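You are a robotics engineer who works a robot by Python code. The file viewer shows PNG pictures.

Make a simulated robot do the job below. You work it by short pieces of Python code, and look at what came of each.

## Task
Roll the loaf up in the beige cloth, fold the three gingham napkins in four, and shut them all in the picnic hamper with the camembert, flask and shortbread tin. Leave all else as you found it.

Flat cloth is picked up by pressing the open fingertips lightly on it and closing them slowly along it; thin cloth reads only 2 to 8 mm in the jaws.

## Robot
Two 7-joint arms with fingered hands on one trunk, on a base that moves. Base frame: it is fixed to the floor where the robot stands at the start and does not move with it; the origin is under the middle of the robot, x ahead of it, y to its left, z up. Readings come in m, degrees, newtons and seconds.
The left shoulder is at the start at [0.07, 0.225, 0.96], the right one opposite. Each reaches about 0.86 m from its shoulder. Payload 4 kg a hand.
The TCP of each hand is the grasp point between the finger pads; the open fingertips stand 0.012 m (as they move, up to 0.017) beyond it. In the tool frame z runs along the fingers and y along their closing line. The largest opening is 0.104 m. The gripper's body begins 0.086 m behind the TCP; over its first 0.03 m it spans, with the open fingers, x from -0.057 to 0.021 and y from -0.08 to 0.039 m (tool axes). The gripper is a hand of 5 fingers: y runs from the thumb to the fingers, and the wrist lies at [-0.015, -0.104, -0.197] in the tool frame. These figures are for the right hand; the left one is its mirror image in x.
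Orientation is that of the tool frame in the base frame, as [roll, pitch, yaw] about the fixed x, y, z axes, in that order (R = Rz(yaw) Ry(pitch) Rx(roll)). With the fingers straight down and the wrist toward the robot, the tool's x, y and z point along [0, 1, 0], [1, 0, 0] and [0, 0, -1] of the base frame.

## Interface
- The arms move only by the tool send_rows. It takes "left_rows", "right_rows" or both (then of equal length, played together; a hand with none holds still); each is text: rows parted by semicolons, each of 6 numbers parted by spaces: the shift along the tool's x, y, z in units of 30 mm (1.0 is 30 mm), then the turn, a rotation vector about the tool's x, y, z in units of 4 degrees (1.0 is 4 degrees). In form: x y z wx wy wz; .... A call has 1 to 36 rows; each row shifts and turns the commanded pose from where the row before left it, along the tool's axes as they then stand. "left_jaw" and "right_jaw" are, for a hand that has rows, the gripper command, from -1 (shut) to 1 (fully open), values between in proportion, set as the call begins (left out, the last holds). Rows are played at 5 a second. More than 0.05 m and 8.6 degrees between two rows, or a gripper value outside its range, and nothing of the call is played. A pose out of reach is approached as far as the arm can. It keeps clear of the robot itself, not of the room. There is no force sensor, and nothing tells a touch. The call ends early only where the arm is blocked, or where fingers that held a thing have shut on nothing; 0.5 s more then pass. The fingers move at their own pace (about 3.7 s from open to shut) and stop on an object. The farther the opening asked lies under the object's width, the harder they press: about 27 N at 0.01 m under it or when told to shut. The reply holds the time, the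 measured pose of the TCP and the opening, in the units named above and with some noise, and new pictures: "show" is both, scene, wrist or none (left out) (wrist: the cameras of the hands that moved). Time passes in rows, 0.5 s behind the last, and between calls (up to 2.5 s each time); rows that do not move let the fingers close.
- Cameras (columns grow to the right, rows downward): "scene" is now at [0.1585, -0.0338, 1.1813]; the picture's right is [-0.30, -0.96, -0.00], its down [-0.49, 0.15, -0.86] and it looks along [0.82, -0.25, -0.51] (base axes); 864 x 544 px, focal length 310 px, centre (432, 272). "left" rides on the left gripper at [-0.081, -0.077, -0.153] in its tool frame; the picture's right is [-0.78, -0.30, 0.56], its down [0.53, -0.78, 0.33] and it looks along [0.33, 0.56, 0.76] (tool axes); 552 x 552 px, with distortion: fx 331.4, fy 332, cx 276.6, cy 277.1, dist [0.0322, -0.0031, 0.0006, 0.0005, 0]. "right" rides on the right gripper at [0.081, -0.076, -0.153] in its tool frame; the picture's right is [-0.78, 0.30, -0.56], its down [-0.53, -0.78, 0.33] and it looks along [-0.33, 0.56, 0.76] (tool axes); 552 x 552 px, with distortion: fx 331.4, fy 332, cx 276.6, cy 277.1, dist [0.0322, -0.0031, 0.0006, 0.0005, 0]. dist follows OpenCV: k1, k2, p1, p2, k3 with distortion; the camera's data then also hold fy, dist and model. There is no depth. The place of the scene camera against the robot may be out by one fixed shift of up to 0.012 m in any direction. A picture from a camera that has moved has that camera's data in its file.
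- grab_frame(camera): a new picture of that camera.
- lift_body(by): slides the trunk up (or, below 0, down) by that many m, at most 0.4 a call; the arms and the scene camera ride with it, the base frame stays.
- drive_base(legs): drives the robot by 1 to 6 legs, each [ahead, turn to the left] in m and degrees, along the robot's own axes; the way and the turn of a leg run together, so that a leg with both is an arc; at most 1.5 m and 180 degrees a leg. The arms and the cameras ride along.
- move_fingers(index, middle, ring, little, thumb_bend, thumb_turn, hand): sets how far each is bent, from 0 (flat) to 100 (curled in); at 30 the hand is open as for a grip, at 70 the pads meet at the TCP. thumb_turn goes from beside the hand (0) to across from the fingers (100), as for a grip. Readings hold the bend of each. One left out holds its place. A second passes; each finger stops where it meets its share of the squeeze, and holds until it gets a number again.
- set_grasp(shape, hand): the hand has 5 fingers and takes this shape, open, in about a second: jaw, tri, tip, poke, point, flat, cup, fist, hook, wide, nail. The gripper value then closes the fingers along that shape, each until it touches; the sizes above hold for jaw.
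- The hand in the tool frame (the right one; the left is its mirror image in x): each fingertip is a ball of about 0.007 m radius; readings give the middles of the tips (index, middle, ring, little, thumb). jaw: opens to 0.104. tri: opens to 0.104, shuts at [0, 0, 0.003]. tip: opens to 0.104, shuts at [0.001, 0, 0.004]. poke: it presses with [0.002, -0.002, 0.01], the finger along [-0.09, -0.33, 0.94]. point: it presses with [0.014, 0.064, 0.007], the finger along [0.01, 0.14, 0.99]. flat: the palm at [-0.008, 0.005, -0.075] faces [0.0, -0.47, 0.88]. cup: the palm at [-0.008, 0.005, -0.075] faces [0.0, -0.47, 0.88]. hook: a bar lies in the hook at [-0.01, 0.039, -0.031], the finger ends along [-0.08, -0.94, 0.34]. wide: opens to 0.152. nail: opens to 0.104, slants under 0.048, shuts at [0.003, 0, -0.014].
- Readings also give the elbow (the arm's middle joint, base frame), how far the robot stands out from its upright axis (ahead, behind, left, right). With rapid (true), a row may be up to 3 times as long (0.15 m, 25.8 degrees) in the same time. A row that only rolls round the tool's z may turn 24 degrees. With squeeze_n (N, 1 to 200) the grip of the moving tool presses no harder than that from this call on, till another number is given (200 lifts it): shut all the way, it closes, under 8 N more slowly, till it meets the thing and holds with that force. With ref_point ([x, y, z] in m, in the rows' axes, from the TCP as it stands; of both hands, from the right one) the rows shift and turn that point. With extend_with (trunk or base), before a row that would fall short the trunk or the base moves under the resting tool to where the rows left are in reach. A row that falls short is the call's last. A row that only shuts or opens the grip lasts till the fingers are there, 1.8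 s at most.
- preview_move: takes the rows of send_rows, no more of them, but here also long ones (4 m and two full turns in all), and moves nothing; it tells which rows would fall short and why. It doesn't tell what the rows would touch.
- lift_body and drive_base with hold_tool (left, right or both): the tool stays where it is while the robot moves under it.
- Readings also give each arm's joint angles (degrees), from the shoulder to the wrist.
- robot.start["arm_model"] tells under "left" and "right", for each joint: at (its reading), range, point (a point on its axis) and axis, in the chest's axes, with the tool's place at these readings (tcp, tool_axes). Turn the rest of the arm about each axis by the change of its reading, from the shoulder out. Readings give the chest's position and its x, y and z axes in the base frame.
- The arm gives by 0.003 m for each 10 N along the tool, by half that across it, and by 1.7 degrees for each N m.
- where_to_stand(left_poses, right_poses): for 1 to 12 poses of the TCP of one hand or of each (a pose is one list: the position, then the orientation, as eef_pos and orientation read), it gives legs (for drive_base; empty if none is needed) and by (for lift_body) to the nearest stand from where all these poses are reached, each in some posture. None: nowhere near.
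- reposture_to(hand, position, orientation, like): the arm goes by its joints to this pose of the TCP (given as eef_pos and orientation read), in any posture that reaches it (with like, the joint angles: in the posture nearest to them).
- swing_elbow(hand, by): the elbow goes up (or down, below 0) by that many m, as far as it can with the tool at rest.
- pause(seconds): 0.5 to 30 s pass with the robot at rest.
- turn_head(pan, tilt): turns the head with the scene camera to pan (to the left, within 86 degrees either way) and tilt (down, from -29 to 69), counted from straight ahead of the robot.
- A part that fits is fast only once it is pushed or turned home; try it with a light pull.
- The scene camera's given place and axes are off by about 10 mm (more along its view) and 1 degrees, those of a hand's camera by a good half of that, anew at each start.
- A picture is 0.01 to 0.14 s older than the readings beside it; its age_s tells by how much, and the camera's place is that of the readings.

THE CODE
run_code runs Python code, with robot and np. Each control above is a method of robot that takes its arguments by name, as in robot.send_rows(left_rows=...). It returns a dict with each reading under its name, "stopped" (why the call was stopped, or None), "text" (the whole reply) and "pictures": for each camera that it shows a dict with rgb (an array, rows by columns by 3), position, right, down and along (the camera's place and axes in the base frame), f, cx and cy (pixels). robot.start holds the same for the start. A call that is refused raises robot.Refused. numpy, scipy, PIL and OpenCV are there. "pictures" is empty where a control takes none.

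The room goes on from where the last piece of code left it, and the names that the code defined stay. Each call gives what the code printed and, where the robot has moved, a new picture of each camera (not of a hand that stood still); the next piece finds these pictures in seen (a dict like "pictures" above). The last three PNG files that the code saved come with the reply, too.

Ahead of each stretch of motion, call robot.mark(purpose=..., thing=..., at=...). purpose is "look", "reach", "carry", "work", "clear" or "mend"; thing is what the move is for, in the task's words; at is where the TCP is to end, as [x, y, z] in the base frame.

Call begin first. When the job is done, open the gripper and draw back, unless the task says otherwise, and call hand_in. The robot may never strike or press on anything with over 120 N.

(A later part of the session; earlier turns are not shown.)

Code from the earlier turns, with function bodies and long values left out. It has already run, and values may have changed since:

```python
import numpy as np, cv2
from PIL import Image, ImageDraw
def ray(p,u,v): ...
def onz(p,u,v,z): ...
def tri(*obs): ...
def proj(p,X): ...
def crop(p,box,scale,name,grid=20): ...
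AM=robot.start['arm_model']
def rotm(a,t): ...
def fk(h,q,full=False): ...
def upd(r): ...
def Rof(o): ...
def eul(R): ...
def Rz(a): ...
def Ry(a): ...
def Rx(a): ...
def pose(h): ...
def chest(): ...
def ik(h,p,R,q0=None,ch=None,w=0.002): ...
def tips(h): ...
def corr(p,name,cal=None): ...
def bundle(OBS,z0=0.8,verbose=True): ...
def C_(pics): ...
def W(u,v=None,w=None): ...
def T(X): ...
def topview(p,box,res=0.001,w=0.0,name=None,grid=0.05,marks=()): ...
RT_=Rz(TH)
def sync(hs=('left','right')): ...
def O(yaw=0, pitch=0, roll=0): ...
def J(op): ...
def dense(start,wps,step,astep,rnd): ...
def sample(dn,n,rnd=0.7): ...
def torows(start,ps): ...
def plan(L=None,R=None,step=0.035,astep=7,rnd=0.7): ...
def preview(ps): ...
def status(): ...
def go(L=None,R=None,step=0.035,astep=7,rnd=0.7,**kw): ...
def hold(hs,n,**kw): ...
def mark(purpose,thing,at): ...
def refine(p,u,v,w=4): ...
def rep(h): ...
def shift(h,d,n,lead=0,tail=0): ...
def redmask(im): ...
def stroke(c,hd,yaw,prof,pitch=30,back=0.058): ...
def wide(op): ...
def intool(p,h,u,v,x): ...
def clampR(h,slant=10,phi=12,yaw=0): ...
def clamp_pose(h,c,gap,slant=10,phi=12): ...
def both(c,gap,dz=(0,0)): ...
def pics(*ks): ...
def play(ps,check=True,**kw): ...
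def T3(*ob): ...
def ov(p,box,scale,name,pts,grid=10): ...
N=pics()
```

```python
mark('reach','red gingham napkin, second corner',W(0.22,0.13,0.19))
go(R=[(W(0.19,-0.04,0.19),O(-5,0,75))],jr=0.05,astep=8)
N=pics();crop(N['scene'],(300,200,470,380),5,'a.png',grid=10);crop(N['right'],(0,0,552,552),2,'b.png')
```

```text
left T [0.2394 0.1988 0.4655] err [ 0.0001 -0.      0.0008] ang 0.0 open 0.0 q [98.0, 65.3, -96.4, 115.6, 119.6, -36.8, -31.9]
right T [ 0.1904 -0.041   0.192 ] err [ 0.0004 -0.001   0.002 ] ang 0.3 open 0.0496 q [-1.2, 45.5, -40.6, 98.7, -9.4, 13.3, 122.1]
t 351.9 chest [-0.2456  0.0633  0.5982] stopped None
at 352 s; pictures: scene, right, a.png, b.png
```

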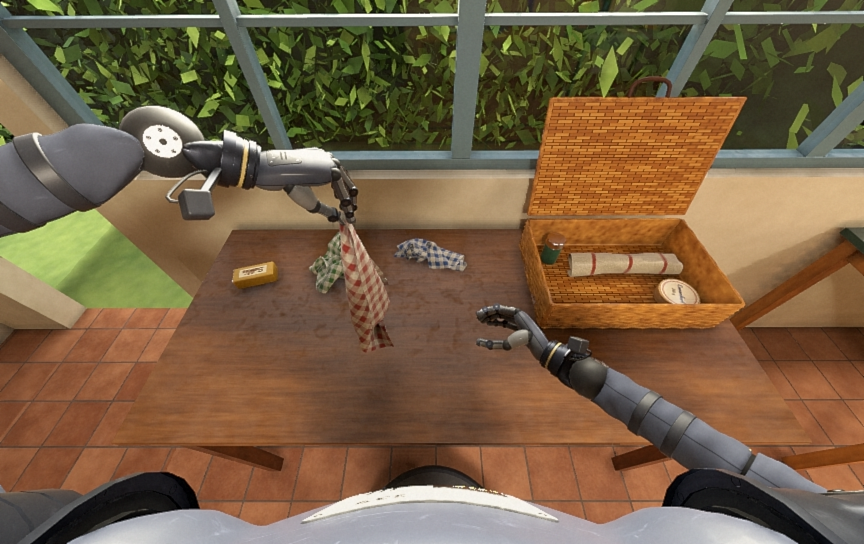

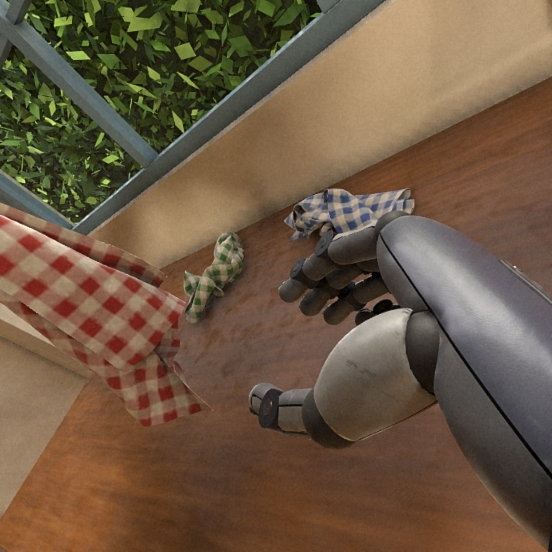

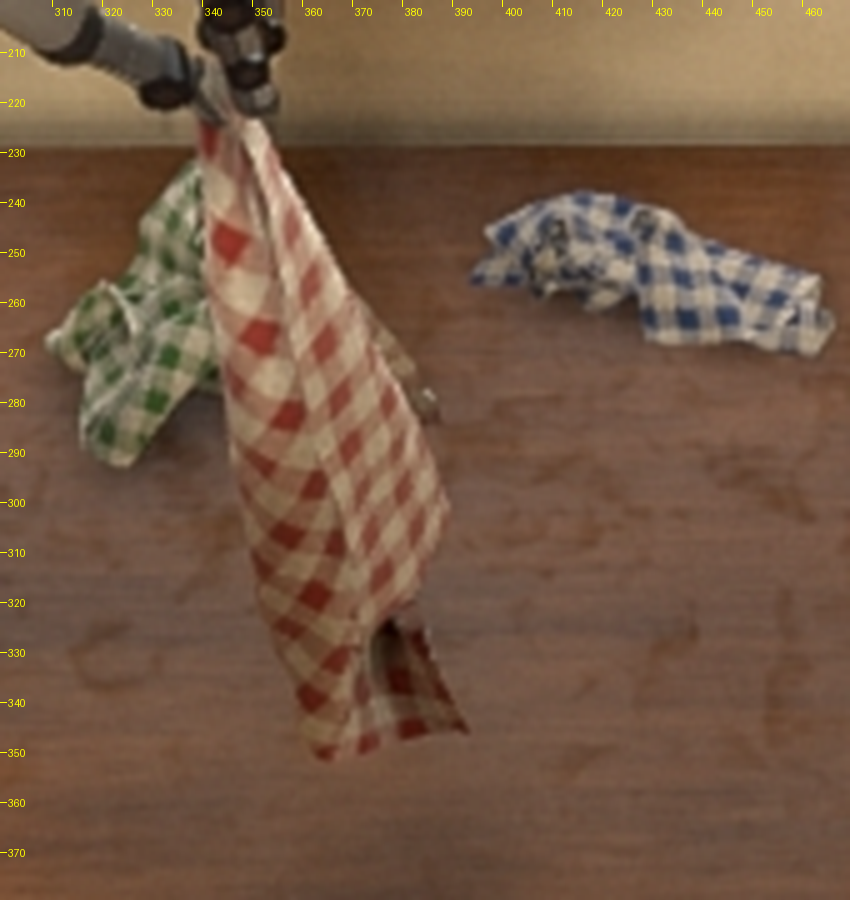

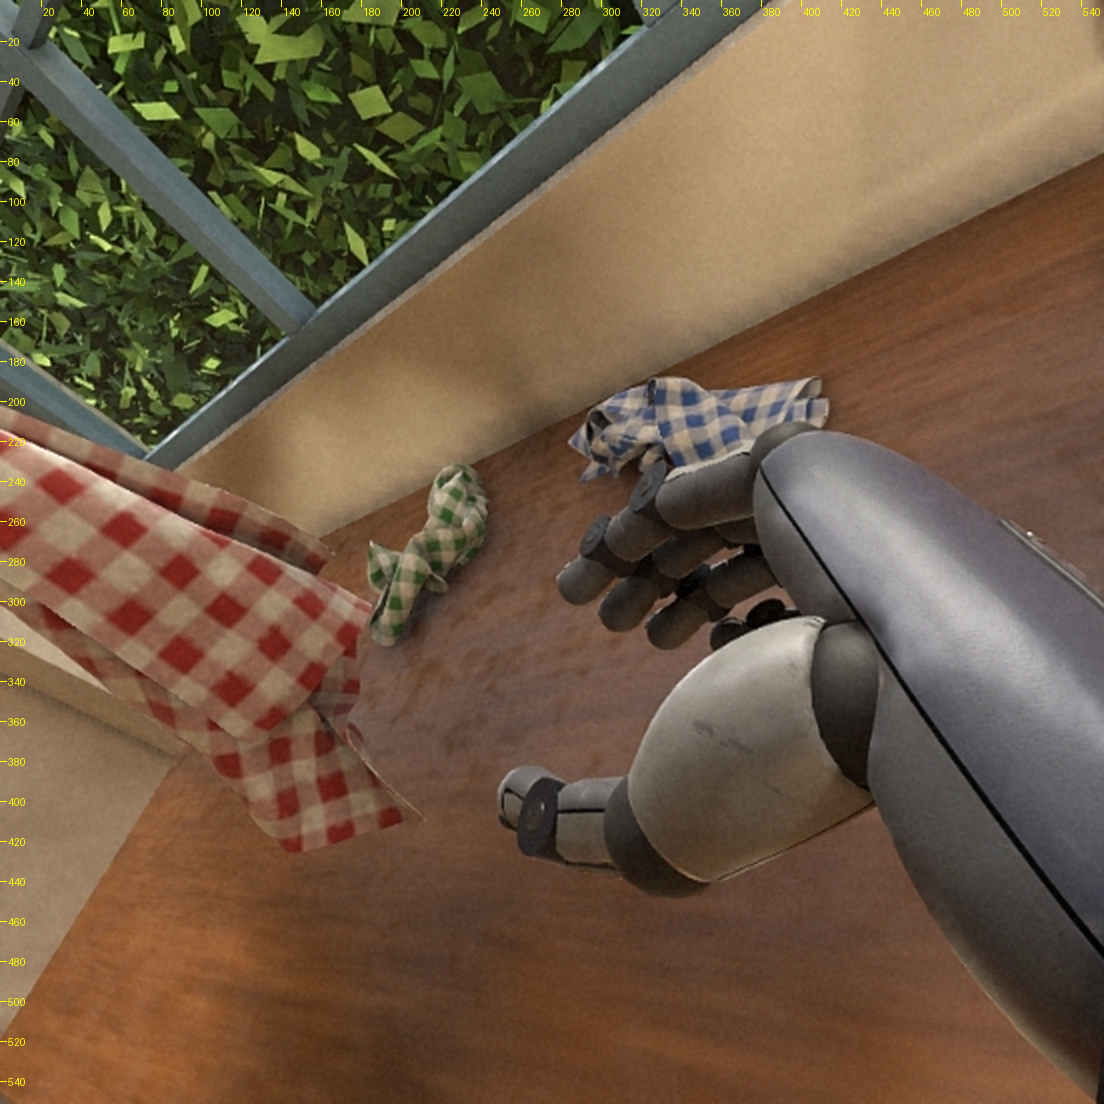

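```python
def vview(p,tgt,size=0.3,px=900,name=None,marks=(),asp=1.0,gain=1.0):
    o=np.array(p['position']);X=W(tgt);al=X-o;dist=np.linalg.norm(al);al/=dist
    ri=np.cross(al,[0,0,1.])
    if np.linalg.norm(ri)<0.25: ri=RT_@np.array([0,-1.,0]);ri-=al*(ri@al)
    ri/=np.linalg.norm(ri);dn=np.cross(al,ri)
    wpx=int(px*asp)
    q=dict(position=o,along=al,right=ri,down=dn,f=px*dist/size,cx=wpx/2,cy=px/2)
    U,V=np.meshgrid(np.arange(wpx),np.arange(px))
    D=al+((U.ravel()-q['cx'])/q['f'])[:,None]*ri+((V.ravel()-q['cy'])/q['f'])[:,None]*dn
    m=proj(p,o+D).astype(np.float32);m[(D@p['along'])/np.linalg.norm(D,axis=1)<0.45]=-10;m=m.reshape(px,wpx,2)
    im=cv2.remap(p['rgb'],m[...,0],m[...,1],cv2.INTER_CUBIC)
    if gain!=1: im=(255*np.clip((im/255.)**(1/gain),0,1)).astype(np.uint8)
    q['rgb']=im;I=Image.fromarray(im);d=ImageDraw.Draw(I)
    for x in range(50,wpx,50): d.line([x,0,x,6],fill=(255,255,0));d.text((x+2,6),str(x),fill=(255,255,0))
    for y in range(50,px,50): d.line([0,y,6,y],fill=(255,255,0));d.text((8,y-5),str(y),fill=(255,255,0))
    for i,M in enumerate(marks):
        x,y=proj(q,W(M))[0];d.ellipse([x-4,y-4,x+4,y+4],outline=(0,255,255));d.text((x+6,y-6),str(i),fill=(0,255,255))
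    q['img']=I
    if name: I.save(name)
    return q
def vviews(N,tgt,size=0.3,ks=None,px=900,asp=1.0,marks=(),gain=1.25):
    return {k:vview(N[k],tgt,size,px,'v_%s.png'%k,marks,asp,gain) for k in (ks or N)}
V=vviews(N,[0.245,0.19,0.19],0.30,asp=0.9)
```

```text
at 352 s; pictures: v_scene.png, v_left.png, v_right.png
```

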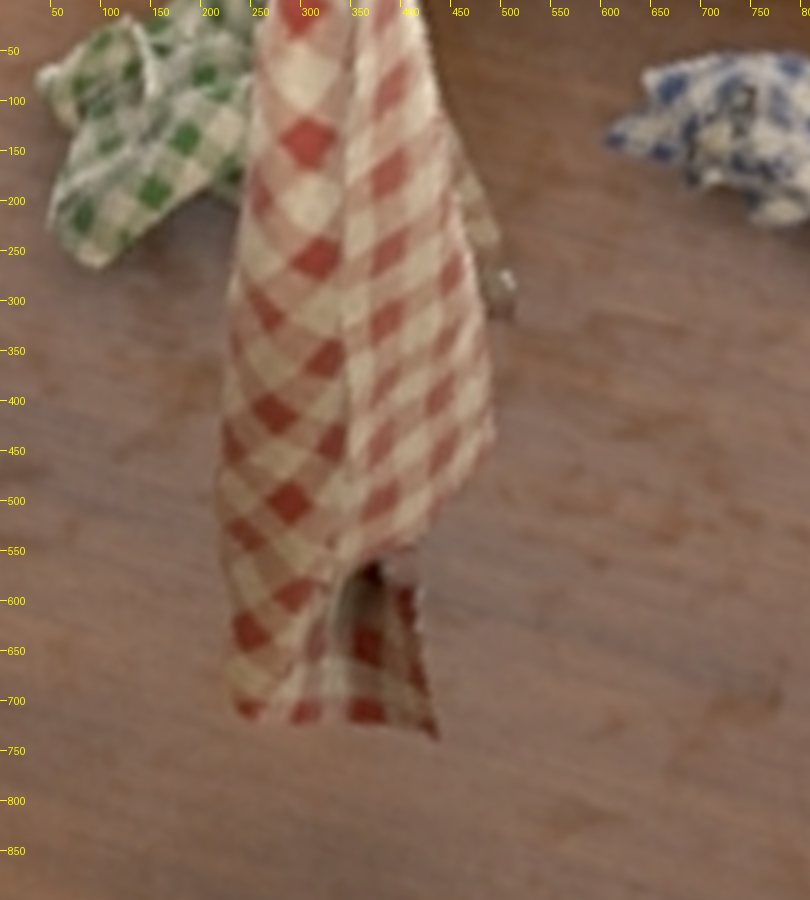

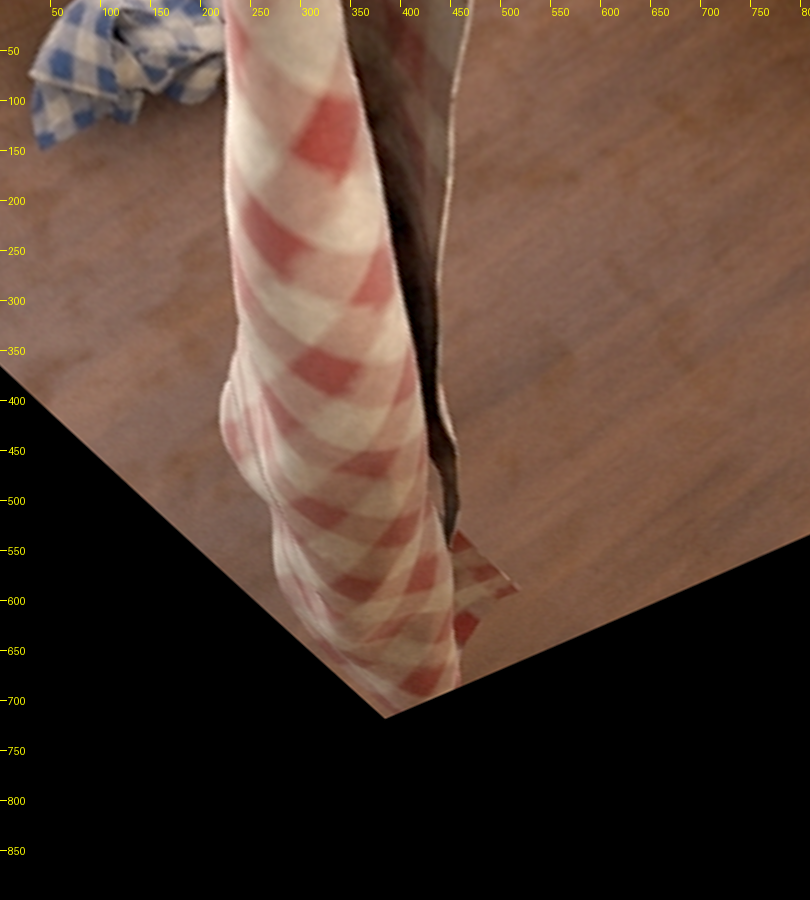

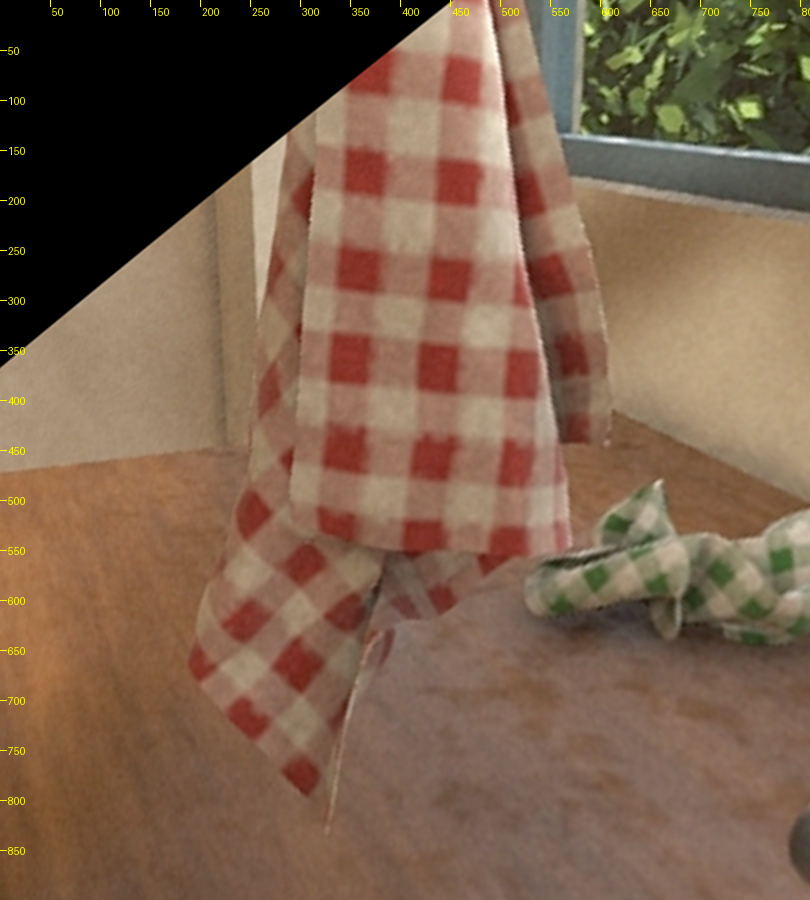

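```python
print('A',T3((V['right'],291,527),(V['scene'],335,560)),T3((V['right'],291,527),(V['scene'],335,560),(V['left'],450,548)))
print('fold',T3((V['right'],570,548),(V['scene'],493,435)))
print('sq',T3((V['right'],345,448),(V['scene'],380,503)),T3((V['right'],433,457),(V['scene'],442,455)),T3((V['right'],349,357),(V['scene'],380,447)))
print('C',T3((V['right'],608,443),(V['scene'],514,315)),T3((V['right'],573,428),(V['scene'],497,312)))
print('D',T3((V['right'],328,833),(V['scene'],438,740),(V['left'],518,589)))
print('low fold',T3((V['right'],190,670),(V['scene'],238,715)))
print(T(V['right']['position']),T(V['scene']['position']))
```

```text
A (array([0.2101, 0.2035, 0.1636]), [0.0015, 0.0015]) (array([0.2101, 0.1984, 0.1673]), [0.0037, 0.0043, 0.0057])
fold (array([0.2918, 0.1694, 0.152 ]), [0.0061, 0.0061])
sq (array([0.2228, 0.1904, 0.1925]), [0.0014, 0.0014]) (array([0.2485, 0.1775, 0.1902]), [0.0013, 0.0013]) (array([0.2248, 0.1908, 0.2227]), [0.0013, 0.0013])
C (array([0.3118, 0.1723, 0.1892]), [0.0007, 0.0007]) (array([0.3035, 0.1777, 0.1954]), [0.0019, 0.0019])
D (array([0.2045, 0.1621, 0.0694]), [0.0014, 0.0015, 0.0007])
low fold (array([0.1753, 0.2283, 0.1024]), [0.0009, 0.0009])
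[ 0.104  -0.1543  0.3105] [-0.13    0.0615  0.7942]
at 352 s; pictures: none, as the robot has not moved
```

```python
mark('work','red gingham napkin, turn its corner to the right hand',W(0.19,0.17,0.465))
go(L=[(W(0.19,0.175,0.465),O(-135,20))],R=[(W(0.18,-0.03,0.20),O(-8,0,70))],astep=5,rnd=1.3,jr=0.04)
r=upd(robot.pause(seconds=1.5))
N=pics();V=vviews(N,[0.19,0.14,0.2],0.26,asp=0.9,ks=('scene','right'))
```

```text
left T [0.1899 0.1754 0.4659] err [-0.0001  0.0004  0.0009] ang 0.3 open 0.0 q [88.3, 40.4, -84.4, 86.4, 145.4, -91.7, -86.1]
right T [ 0.1799 -0.0301  0.2018] err [-0.0001 -0.0001  0.0018] ang 0.2 open 0.0397 q [-4.1, 46.4, -39.8, 107.2, -10.4, 1.6, 119.7]
t 355.6 chest [-0.2455  0.0634  0.5987] stopped None
at 357 s; pictures: scene, right, left, v_scene.png, v_right.png
```

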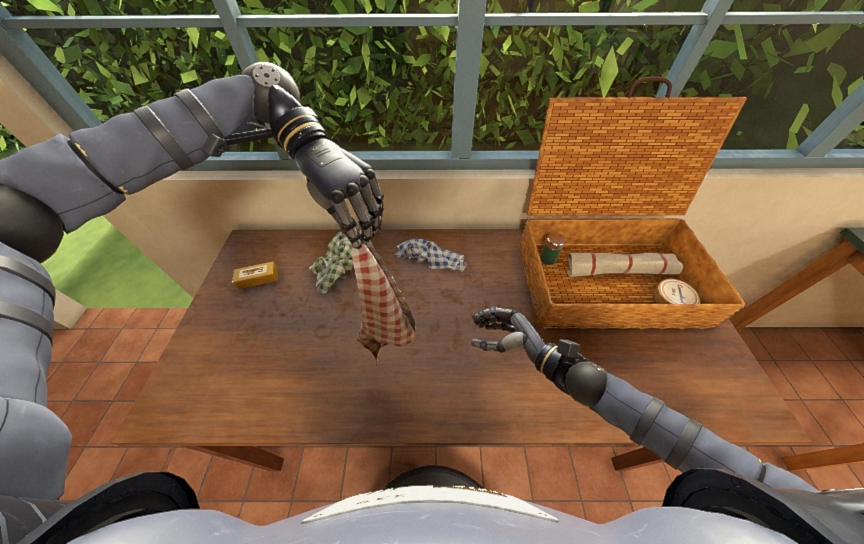

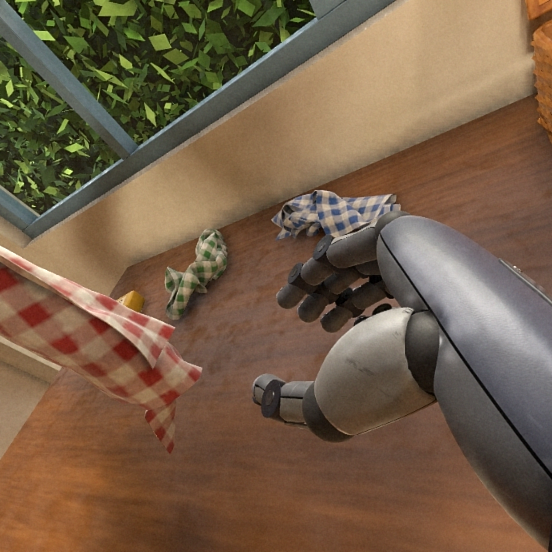

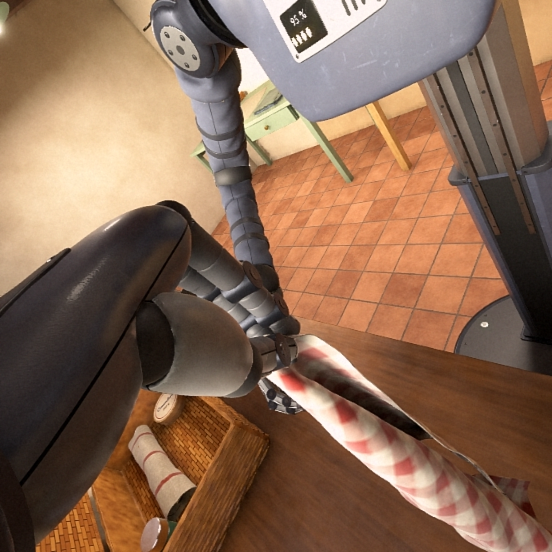

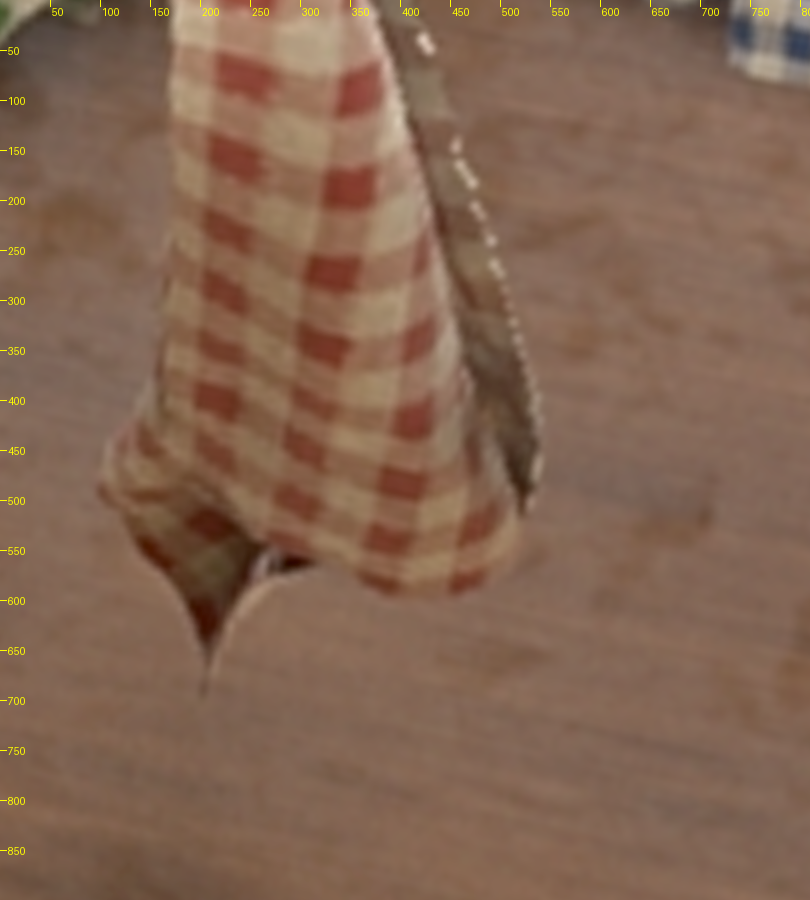

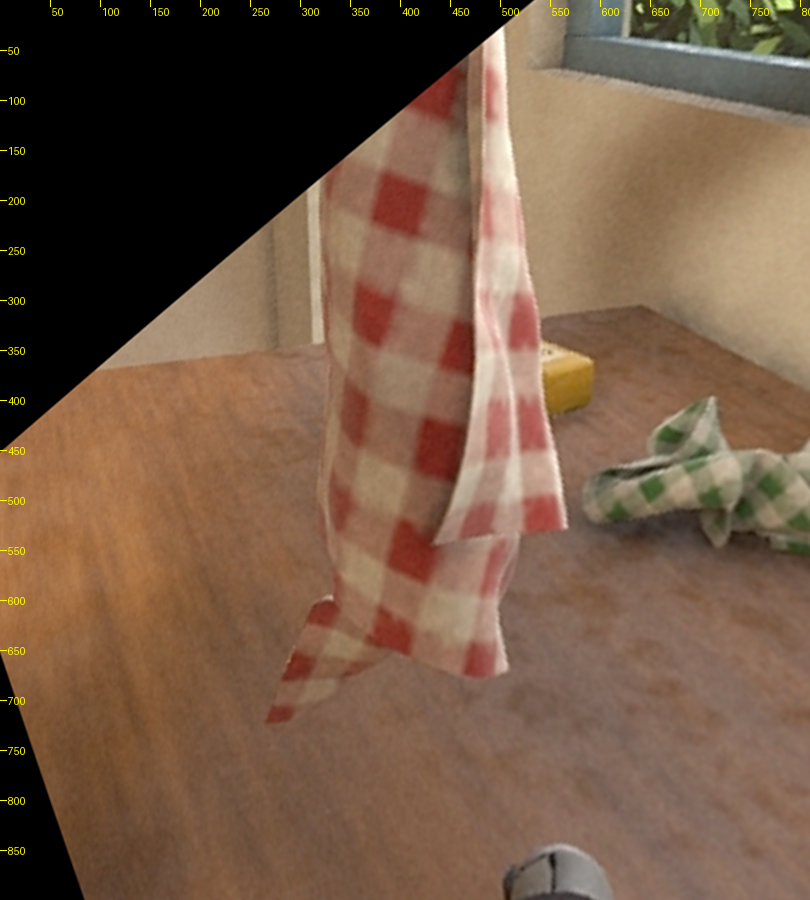

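```python
status()
```

```text
left T [0.1899 0.1752 0.4657] err [-0.0001  0.0002  0.0007] ang 0.4 open 0.0 q [88.3, 40.3, -84.4, 86.4, 145.4, -91.6, -86.1]
right T [ 0.18   -0.0302  0.2017] err [-0.     -0.0002  0.0017] ang 0.2 open 0.0397 q [-4.1, 46.4, -39.8, 107.2, -10.4, 1.6, 119.7]
t 357.1 chest [-0.2455  0.0633  0.5987] stopped None
at 357 s; pictures: none, as the robot has not moved
```

```python
N=pics()
V=vviews(N,[0.19,0.14,0.2],0.26,ks=['scene','right','left'])
print(T3((V['right'],435,543),(V['scene'],523,515)))
```

```text
(array([0.179 , 0.1161, 0.1856]), [0.0025, 0.0025])
at 357 s; pictures: v_scene.png, v_right.png, v_left.png
```

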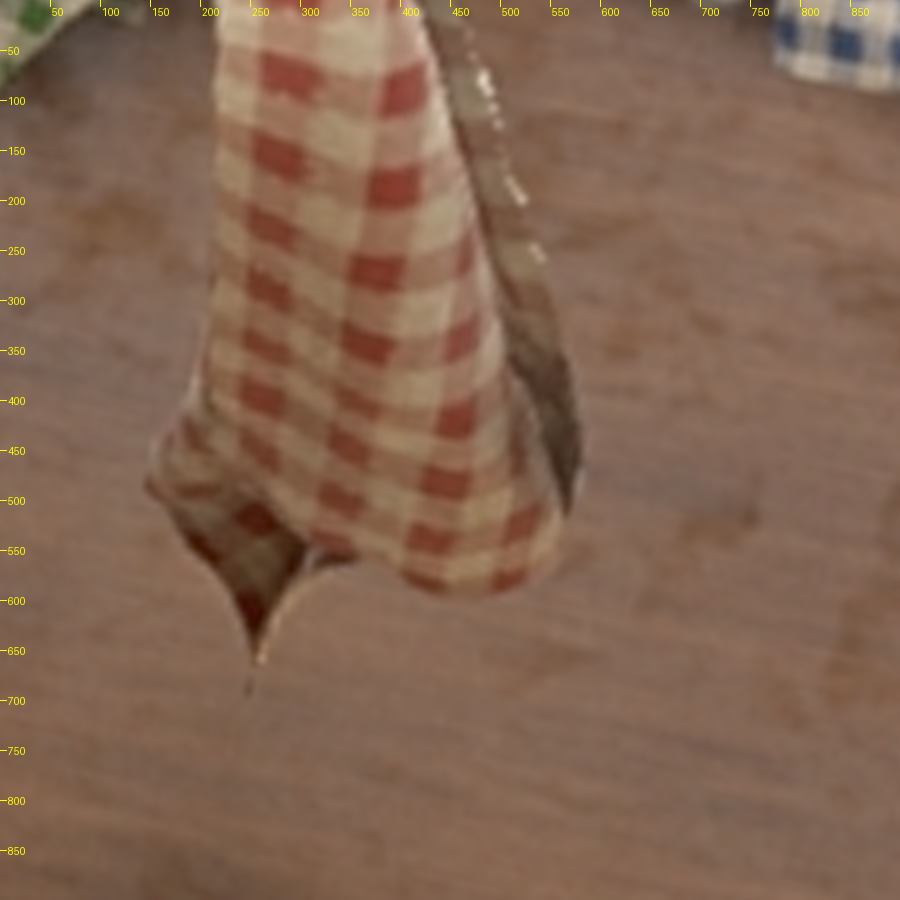

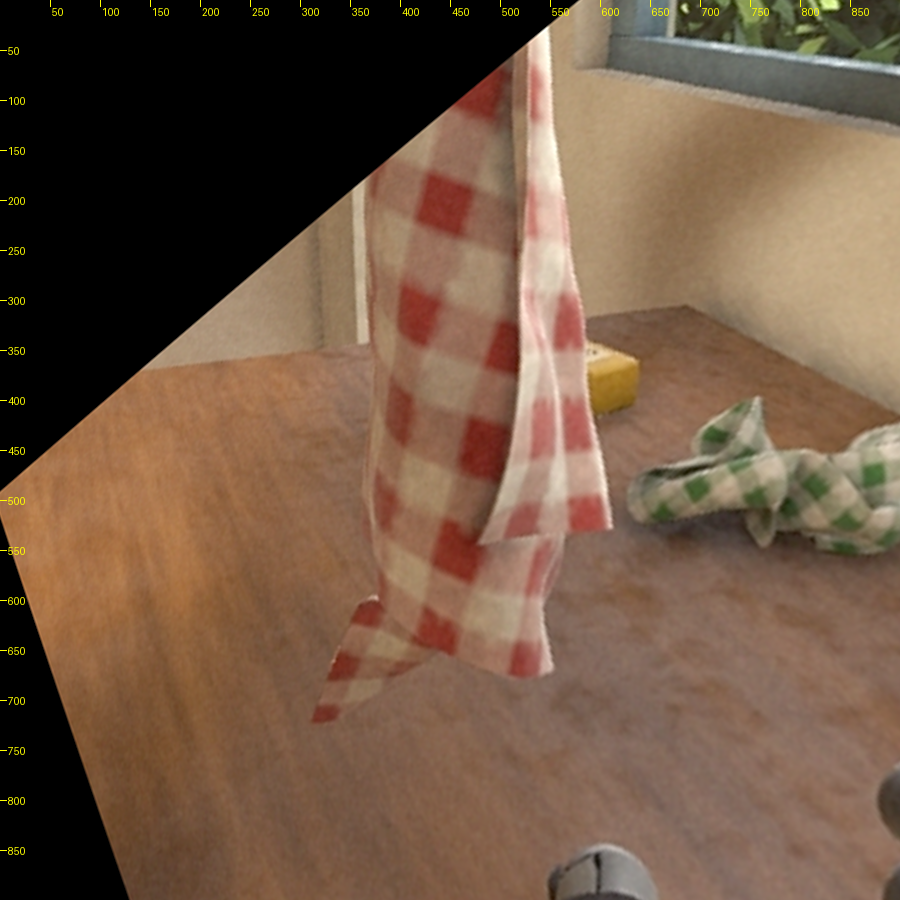

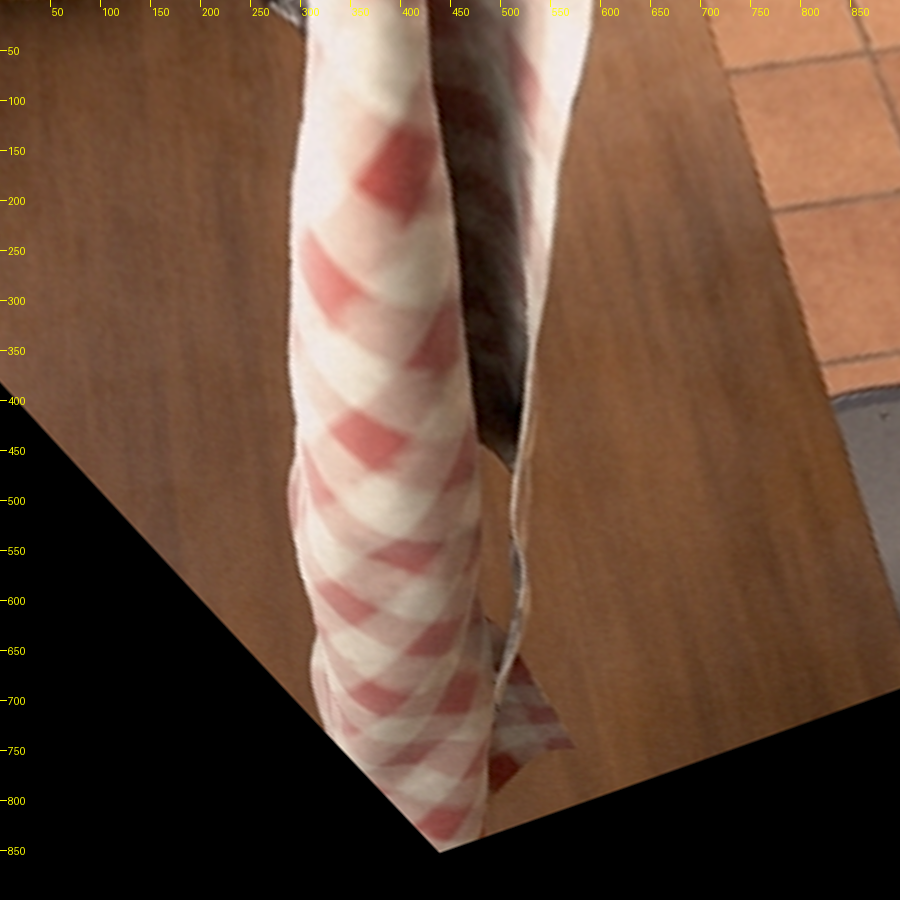

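```python
print(T3((V['right'],480,543),(V['scene'],568,515)))
print(T3((V['right'],612,528),(V['scene'],568,515)))
for k in V: print(k,T(V[k]['position']).round(3))
# epipolar lines
def epi(va,x,y,vb,ds):
    p=va;d=np.array(p['along'])+(x-p['cx'])/p['f']*np.array(p['right'])+(y-p['cy'])/p['f']*np.array(p['down']);d/=np.linalg.norm(d)
    return [(T(p['position']+d*s).round(3).tolist(),proj(vb,p['position']+d*s)[0].round(0).tolist()) for s in ds]
for xy in [(480,543),(612,528),(552,672),(311,722)]:
    print(xy)
    for e in epi(V['right'],*xy,V['scene'],np.arange(0.22,0.42,0.025)): print('  ',e)
V2=vviews(N,[0.185,0.11,0.21],0.14,ks=['scene','right'])
```

```text
(array([0.1838, 0.103 , 0.1895]), [0.0008, 0.0008])
(array([0.2046, 0.0999, 0.1838]), [0.0172, 0.0172])
scene [-0.13   0.061  0.795]
right [ 0.089 -0.128  0.331]
left [0.219 0.315 0.582]
(480, 543)
   ([0.162, 0.049, 0.223], [752.0, 566.0])
   ([0.171, 0.069, 0.21], [681.0, 544.0])
   ([0.179, 0.089, 0.198], [613.0, 523.0])
   ([0.187, 0.11, 0.186], [549.0, 503.0])
   ([0.195, 0.13, 0.174], [488.0, 484.0])
   ([0.204, 0.15, 0.161], [430.0, 466.0])
   ([0.212, 0.17, 0.149], [374.0, 449.0])
   ([0.22, 0.19, 0.137], [321.0, 432.0])
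(612, 528)
   ([0.187, 0.039, 0.226], [805.0, 490.0])
   ([0.198, 0.058, 0.215], [739.0, 462.0])
   ([0.209, 0.077, 0.203], [676.0, 435.0])
   ([0.22, 0.096, 0.191], [617.0, 410.0])
   ([0.231, 0.115, 0.179], [561.0, 386.0])
   ([0.242, 0.135, 0.167], [507.0, 363.0])
   ([0.253, 0.154, 0.155], [456.0, 341.0])
   ([0.264, 0.173, 0.144], [407.0, 320.0])
(552, 672)
   ([0.17, 0.031, 0.202], [814.0, 588.0])
   ([0.18, 0.049, 0.187], [750.0, 569.0])
   ([0.189, 0.067, 0.172], [690.0, 550.0])
   ([0.198, 0.085, 0.158], [633.0, 533.0])
   ([0.207, 0.103, 0.143], [579.0, 516.0])
   ([0.216, 0.121, 0.129], [528.0, 500.0])
   ([0.226, 0.139, 0.114], [479.0, 485.0])
   ([0.235, 0.157, 0.099], [433.0, 471.0])
(311, 722)
   ([0.124, 0.041, 0.195], [744.0, 740.0])
   ([0.128, 0.06, 0.179], [673.0, 733.0])
   ([0.132, 0.08, 0.164], [605.0, 726.0])
   ([0.136, 0.099, 0.148], [541.0, 720.0])
   ([0.14, 0.118, 0.133], [480.0, 713.0])
   ([0.144, 0.137, 0.117], [422.0, 707.0])
   ([0.148, 0.157, 0.102], [367.0, 702.0])
   ([0.152, 0.176, 0.086], [314.0, 696.0])
at 357 s; pictures: v_scene.png, v_right.png
```

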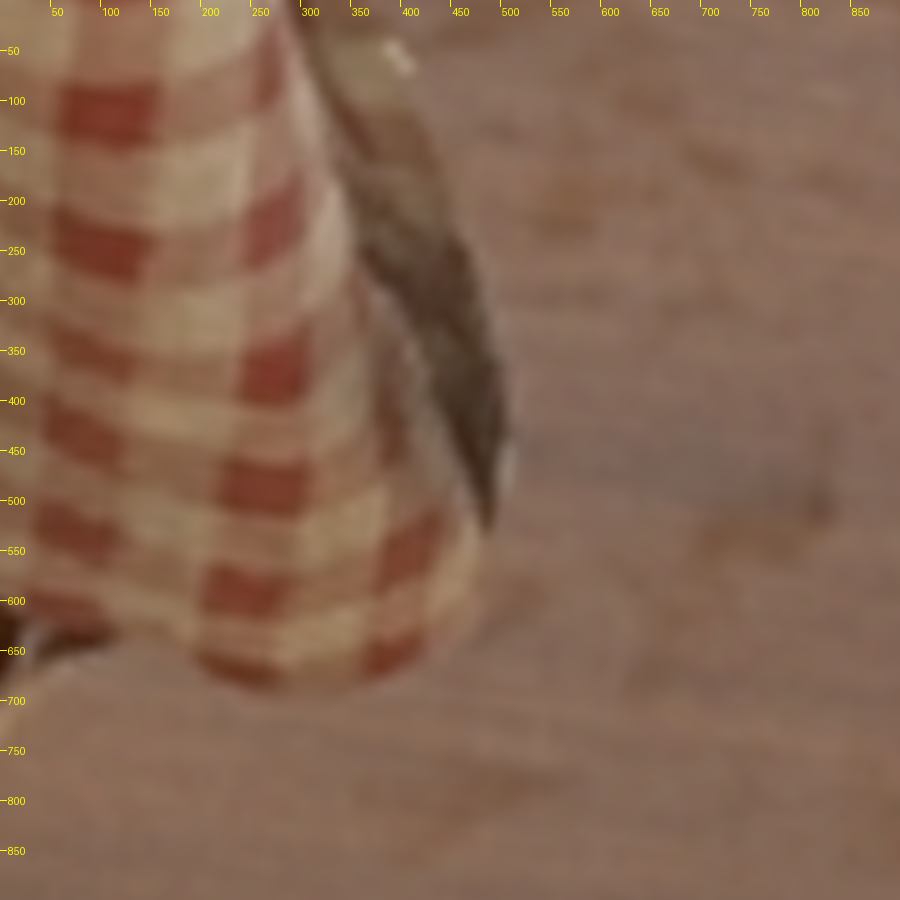

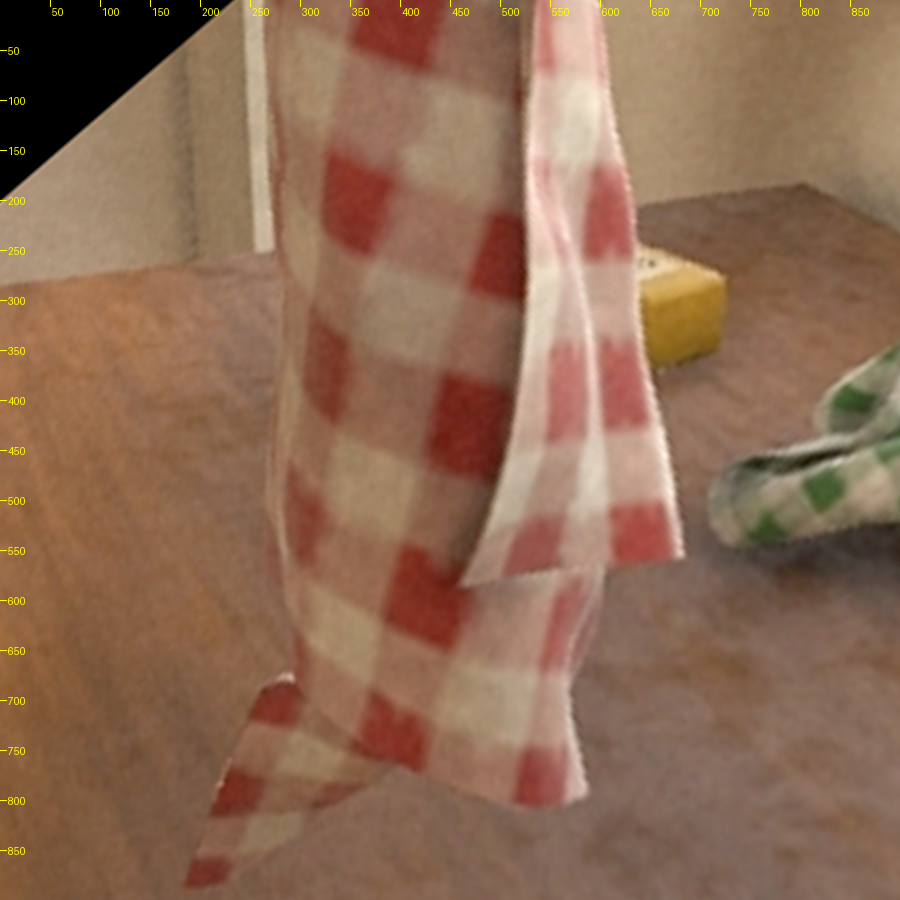

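```python
print(AM['right']['range'],AM['left']['range'])
for yaw in(-73,-60,-45,-30):
  for roll in (70,85):
    print(yaw,roll,ik('right',W(0.196,0.108,0.205),O(yaw,0,roll)))
def chs(w=None,du=0,dv=0):
    c,C=chest();t=T(c).copy()
    if w is not None:t[2]=w
    t[0]+=du;t[1]+=dv
    return W(t),C
print('theta 0')
for cw in (0.6,0.45):
  qL=qR=None
  for v,w,pt in[(0.15,0.33,0),(0.0,0.15,15),(-0.1,0.05,20),(0.15,0.02,-20)]:
    a=ik('left',W(0.07,v,w),O(-90,-pt),qL,chs(cw));b=ik('right',W(0.335,v,w),O(90,pt),qR,chs(cw));qL=a[0];qR=b[0]
    print(cw,v,w,a[:3],b[:3])
print('theta -90')
for cw in (0.6,0.45):
  qL=qR=None
  for u,w,pt in[(0.02,0.33,0),(0.22,0.15,-15),(0.26,0.1,-20),(0.04,0.02,20)]:
    a=ik('left',W(u,0.24,w),O(-180,-pt),qL,chs(cw));b=ik('right',W(u,-0.03,w),O(0,pt),qR,chs(cw));qL=a[0];qR=b[0]
    print(cw,u,w,a[:3],b[:3])
topview(N['scene'],(-0.05,0.7,-0.4,0.8),0.0012,name='top.png');
```

```text
[[-66.0, 170.0], [-23.0, 147.0], [-147.0, 147.0], [2.0, 144.0], [-164.0, 164.0], [-115.0, 115.0], [-172.0, 172.0]] [[-66.0, 170.0], [-23.0, 147.0], [-147.0, 147.0], [2.0, 144.0], [-164.0, 164.0], [-115.0, 115.0], [-172.0, 172.0]]
-73 70 (array([ -5.3,  -7.3, -54.7,  87.9, -82.1, -77.3, 163.1]), 0.0, 0.0, array([ 0.391, -1.213,  1.074]))
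-73 85 (array([ -6.9,  -6.5, -53.4,  87.2, -90. , -73. , 170. ]), 0.0126, 8.2, array([ 0.383, -1.219,  1.074]))
-60 70 (array([ -8.8,  -0.8, -51.6,  96.2, -78.6, -61.8, 157.3]), 0.0, 0.0, array([ 0.376, -1.253,  1.071]))
-60 85 (array([-11.2,  -1.5, -48.6,  93.7, -90. , -55.4, 170. ]), 0.0093, 6.5, array([ 0.362, -1.251,  1.073]))
-45 70 (array([-13.3,   3.5, -43.5, 102.8, -70.7, -40.3, 146.8]), 0.0, 0.0, array([ 0.355, -1.282,  1.074]))
-45 85 (array([-15.9,   1.6, -39.3,  98.7, -90. , -31.3, 170. ]), 0.0066, 4.9, array([ 0.34 , -1.273,  1.077]))
-30 70 (array([-15.9,   4.3, -32.8, 105.9, -40.5, -19.9, 114.7]), 0.0, 0.0, array([ 0.343, -1.29 ,  1.077]))
-30 85 (array([-20.4,  -5. , -21.7,  96.4, -22.5,   7. ,  97.3]), 0.0, 0.0, array([ 0.315, -1.243,  1.085]))
theta 0
0.6 0.15 0.33 (array([ 68.1,  56.6, -83. , 136.6,  81.8, -54.6, -13.8]), 0.0, 0.0) (array([ 81.6,   9.2, -89.1,  62.5, -72.1,  57.1, 135.5]), 0.0, 0.0)
0.6 0.0 0.15 (array([ 54.6,  15.1, -96.8, 104.4,  51.4, -62.3,   3.3]), 0.0, 0.0) (array([ 55. ,  22.7, -74.2,  49.8, -59. ,  56.8,  90.2]), 0.0, 0.0)
0.6 -0.1 0.05 (array([  46.1,   -8.5, -100.9,   68.2,   50.5,  -56.3,   -3.6]), 0.0, 0.0) (array([ 51.2,  12.3, -70.8,   7.1, -45.5,  72.1,  55.2]), 0.0124, 3.8)
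0.6 0.15 0.02 (array([  5.7,  35.2, -48. ,  83.4,  99.8, -46.3, -97.1]), 0.0, 0.0) (array([  55.2,  -20.1, -105.6,    7.1,  -73.3,   42.5,  110.5]), 0.0298, 7.3)
0.45 0.15 0.33 (array([100.5,  56.6, -83.4, 136.4, 111.7, -59.8, -10.8]), 0.0, 0.0) (array([ 95.1,   9. , -83.9,  62.2, -66.4,  68.6, 141.4]), 0.0, 0.0)
0.45 0.0 0.15 (array([  84.1,   13.9, -100.5,  118. ,   72.9,  -61.1,   17.1]), 0.0, 0.0) (array([ 68.1,  33.4, -77. ,  71.9, -59.9,  57.8, 111. ]), 0.0, 0.0)
0.45 -0.1 0.05 (array([  73.6,   -7.9, -107.3,   90.6,   68.7,  -59.3,   14.5]), 0.0, 0.0) (array([ 55.8,  35. , -70.1,  53.2, -51.1,  66.9,  84.1]), 0.0, 0.0)
0.45 0.15 0.02 (array([ 34.1,  57.5, -78.9, 113.5, 105.4, -28.7, -71.9]), 0.0, 0.0) (array([ 70.5, -12.4, -98. ,  28.6, -82.2,  60.4, 127.9]), 0.0, 0.0)
theta -90
0.6 0.02 0.33 (array([  81.1,   48.6,  -95.2,  128. ,  114.3,  -91.5, -101.5]), 0.0, 0.0) (array([  85.3,   10.8, -107.7,  142. ,   57. , -113. ,  132.9]), 0.0424, 12.5)
0.6 0.22 0.15 (array([  65.5,   10.3, -100.7,   34.8,  110. , -109.1, -155. ]), 0.0, 0.0) (array([  77.9,   29.2, -118.3,  102.7,   44.2,  -59.4,   95.1]), 0.0, 0.0)
0.6 0.26 0.1 (array([  60.2,   -1.6,  -86. ,    8.4,   89.7, -109. , -170. ]), 0.0269, 8.5) (array([  73.1,   23.3, -117.3,   83.5,   55.1,  -51. ,   81.4]), 0.0, 0.0)
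0.6 0.04 0.02 (array([  29.6,   39.4,  -83.4,  100.3,   52.8,  -75.7, -116.6]), 0.0, 0.0) (array([  40.7,   18.2, -137.6,   98.4,  -24.3,  -98.2,  136.9]), 0.0, 0.0)
0.45 0.02 0.33 (array([  95.4,   48.2,  -79.9,  127.8,  139.1, -102.8,  -92.2]), 0.0, 0.0) (array([ -4.3, 145. ,   5.1, 142. ,  -7.9,  17.9, 170. ]), 0.079, 36.2)
0.45 0.22 0.15 (array([  83. ,   22.3, -103.9,   61.9,  125.1, -113. , -138.6]), 0.0, 0.0) (array([-64. , 145. ,  45. , 121.7,  65.3, -46.5,  95.8]), 0.0307, 6.6)
0.45 0.26 0.1 (array([  83.9,    2.3, -145. ,   30.3,  154.1, -113. , -164.3]), 0.0041, 1.8) (array([-64. , 145. ,  37.6, 114.8,  68.7, -34.1,  89.5]), 0.0661, 11.1)
0.45 0.04 0.02 (array([  82. ,   40.1, -127.2,  125.2,   76.6,  -60.7,  -94. ]), 0.0, 0.0) (array([-64. , 145. ,  11.1, 142. ,  -8.6, -47.1, 147.8]), 0.1223, 30.4)
at 357 s; pictures: top.png
```

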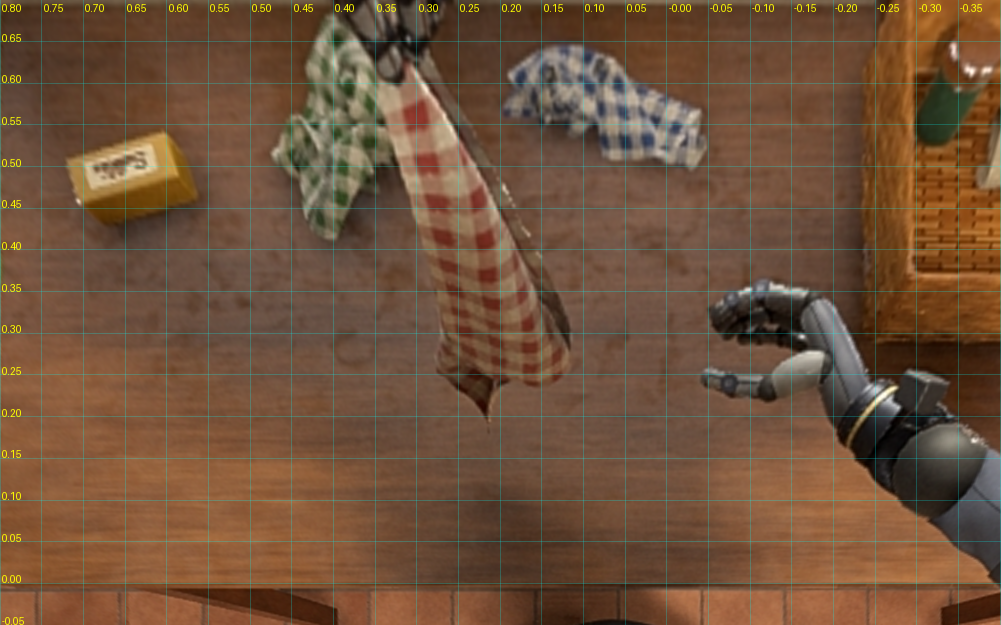

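```python
ax=np.array([0.19,0.175,0]);Cc=np.array([0.1838,0.103,0.1895]);new=np.array([0.16,0.175,0])
Cn=new+Rz(40)@(Cc-ax);print(Cn)
Rr=O(-33,0,70);z=RT_.T@Rr[:,2];y=RT_.T@Rr[:,1];x=RT_.T@Rr[:,0]
tg=Cn+0.012*z+0.018*x
mark('reach','red napkin, second corner',W(tg))
r=go(L=[(W(0.16,0.175,0.466),O(-95,20))],R=[(W(tg-0.075*z),Rr)],step=0.02,astep=4,jr=0.034)
robot.pause(seconds=1.0)
status()
N=pics()
V=vviews(N,Cn+[0,0,0.01],0.18,ks=['scene','right'],marks=[Cn])
```

```text
[0.2015 0.1159 0.1895]
left T [0.1602 0.1746 0.4669] err [ 0.0002 -0.0004  0.0009] ang 0.3 open 0.0 q [91.6, 63.0, -88.4, 116.6, 136.7, -53.0, -56.7]
right T [0.1729 0.0706 0.23  ] err [ 0.0003 -0.0008  0.002 ] ang 0.1 open 0.0351 q [-23.7, 5.2, -28.8, 116.0, -35.5, -21.0, 107.5]
t 360.5 chest [-0.2453  0.0632  0.5972] stopped None
left T [0.1602 0.1746 0.4669] err [ 0.0002 -0.0004  0.0009] ang 0.3 open 0.0 q [91.6, 63.0, -88.4, 116.6, 136.7, -53.0, -56.7]
right T [0.1729 0.0706 0.23  ] err [ 0.0003 -0.0008  0.002 ] ang 0.1 open 0.0351 q [-23.7, 5.2, -28.8, 116.0, -35.5, -21.0, 107.5]
t 360.5 chest [-0.2453  0.0632  0.5972] stopped None
at 362 s; pictures: scene, right, left, v_scene.png, v_right.png
```

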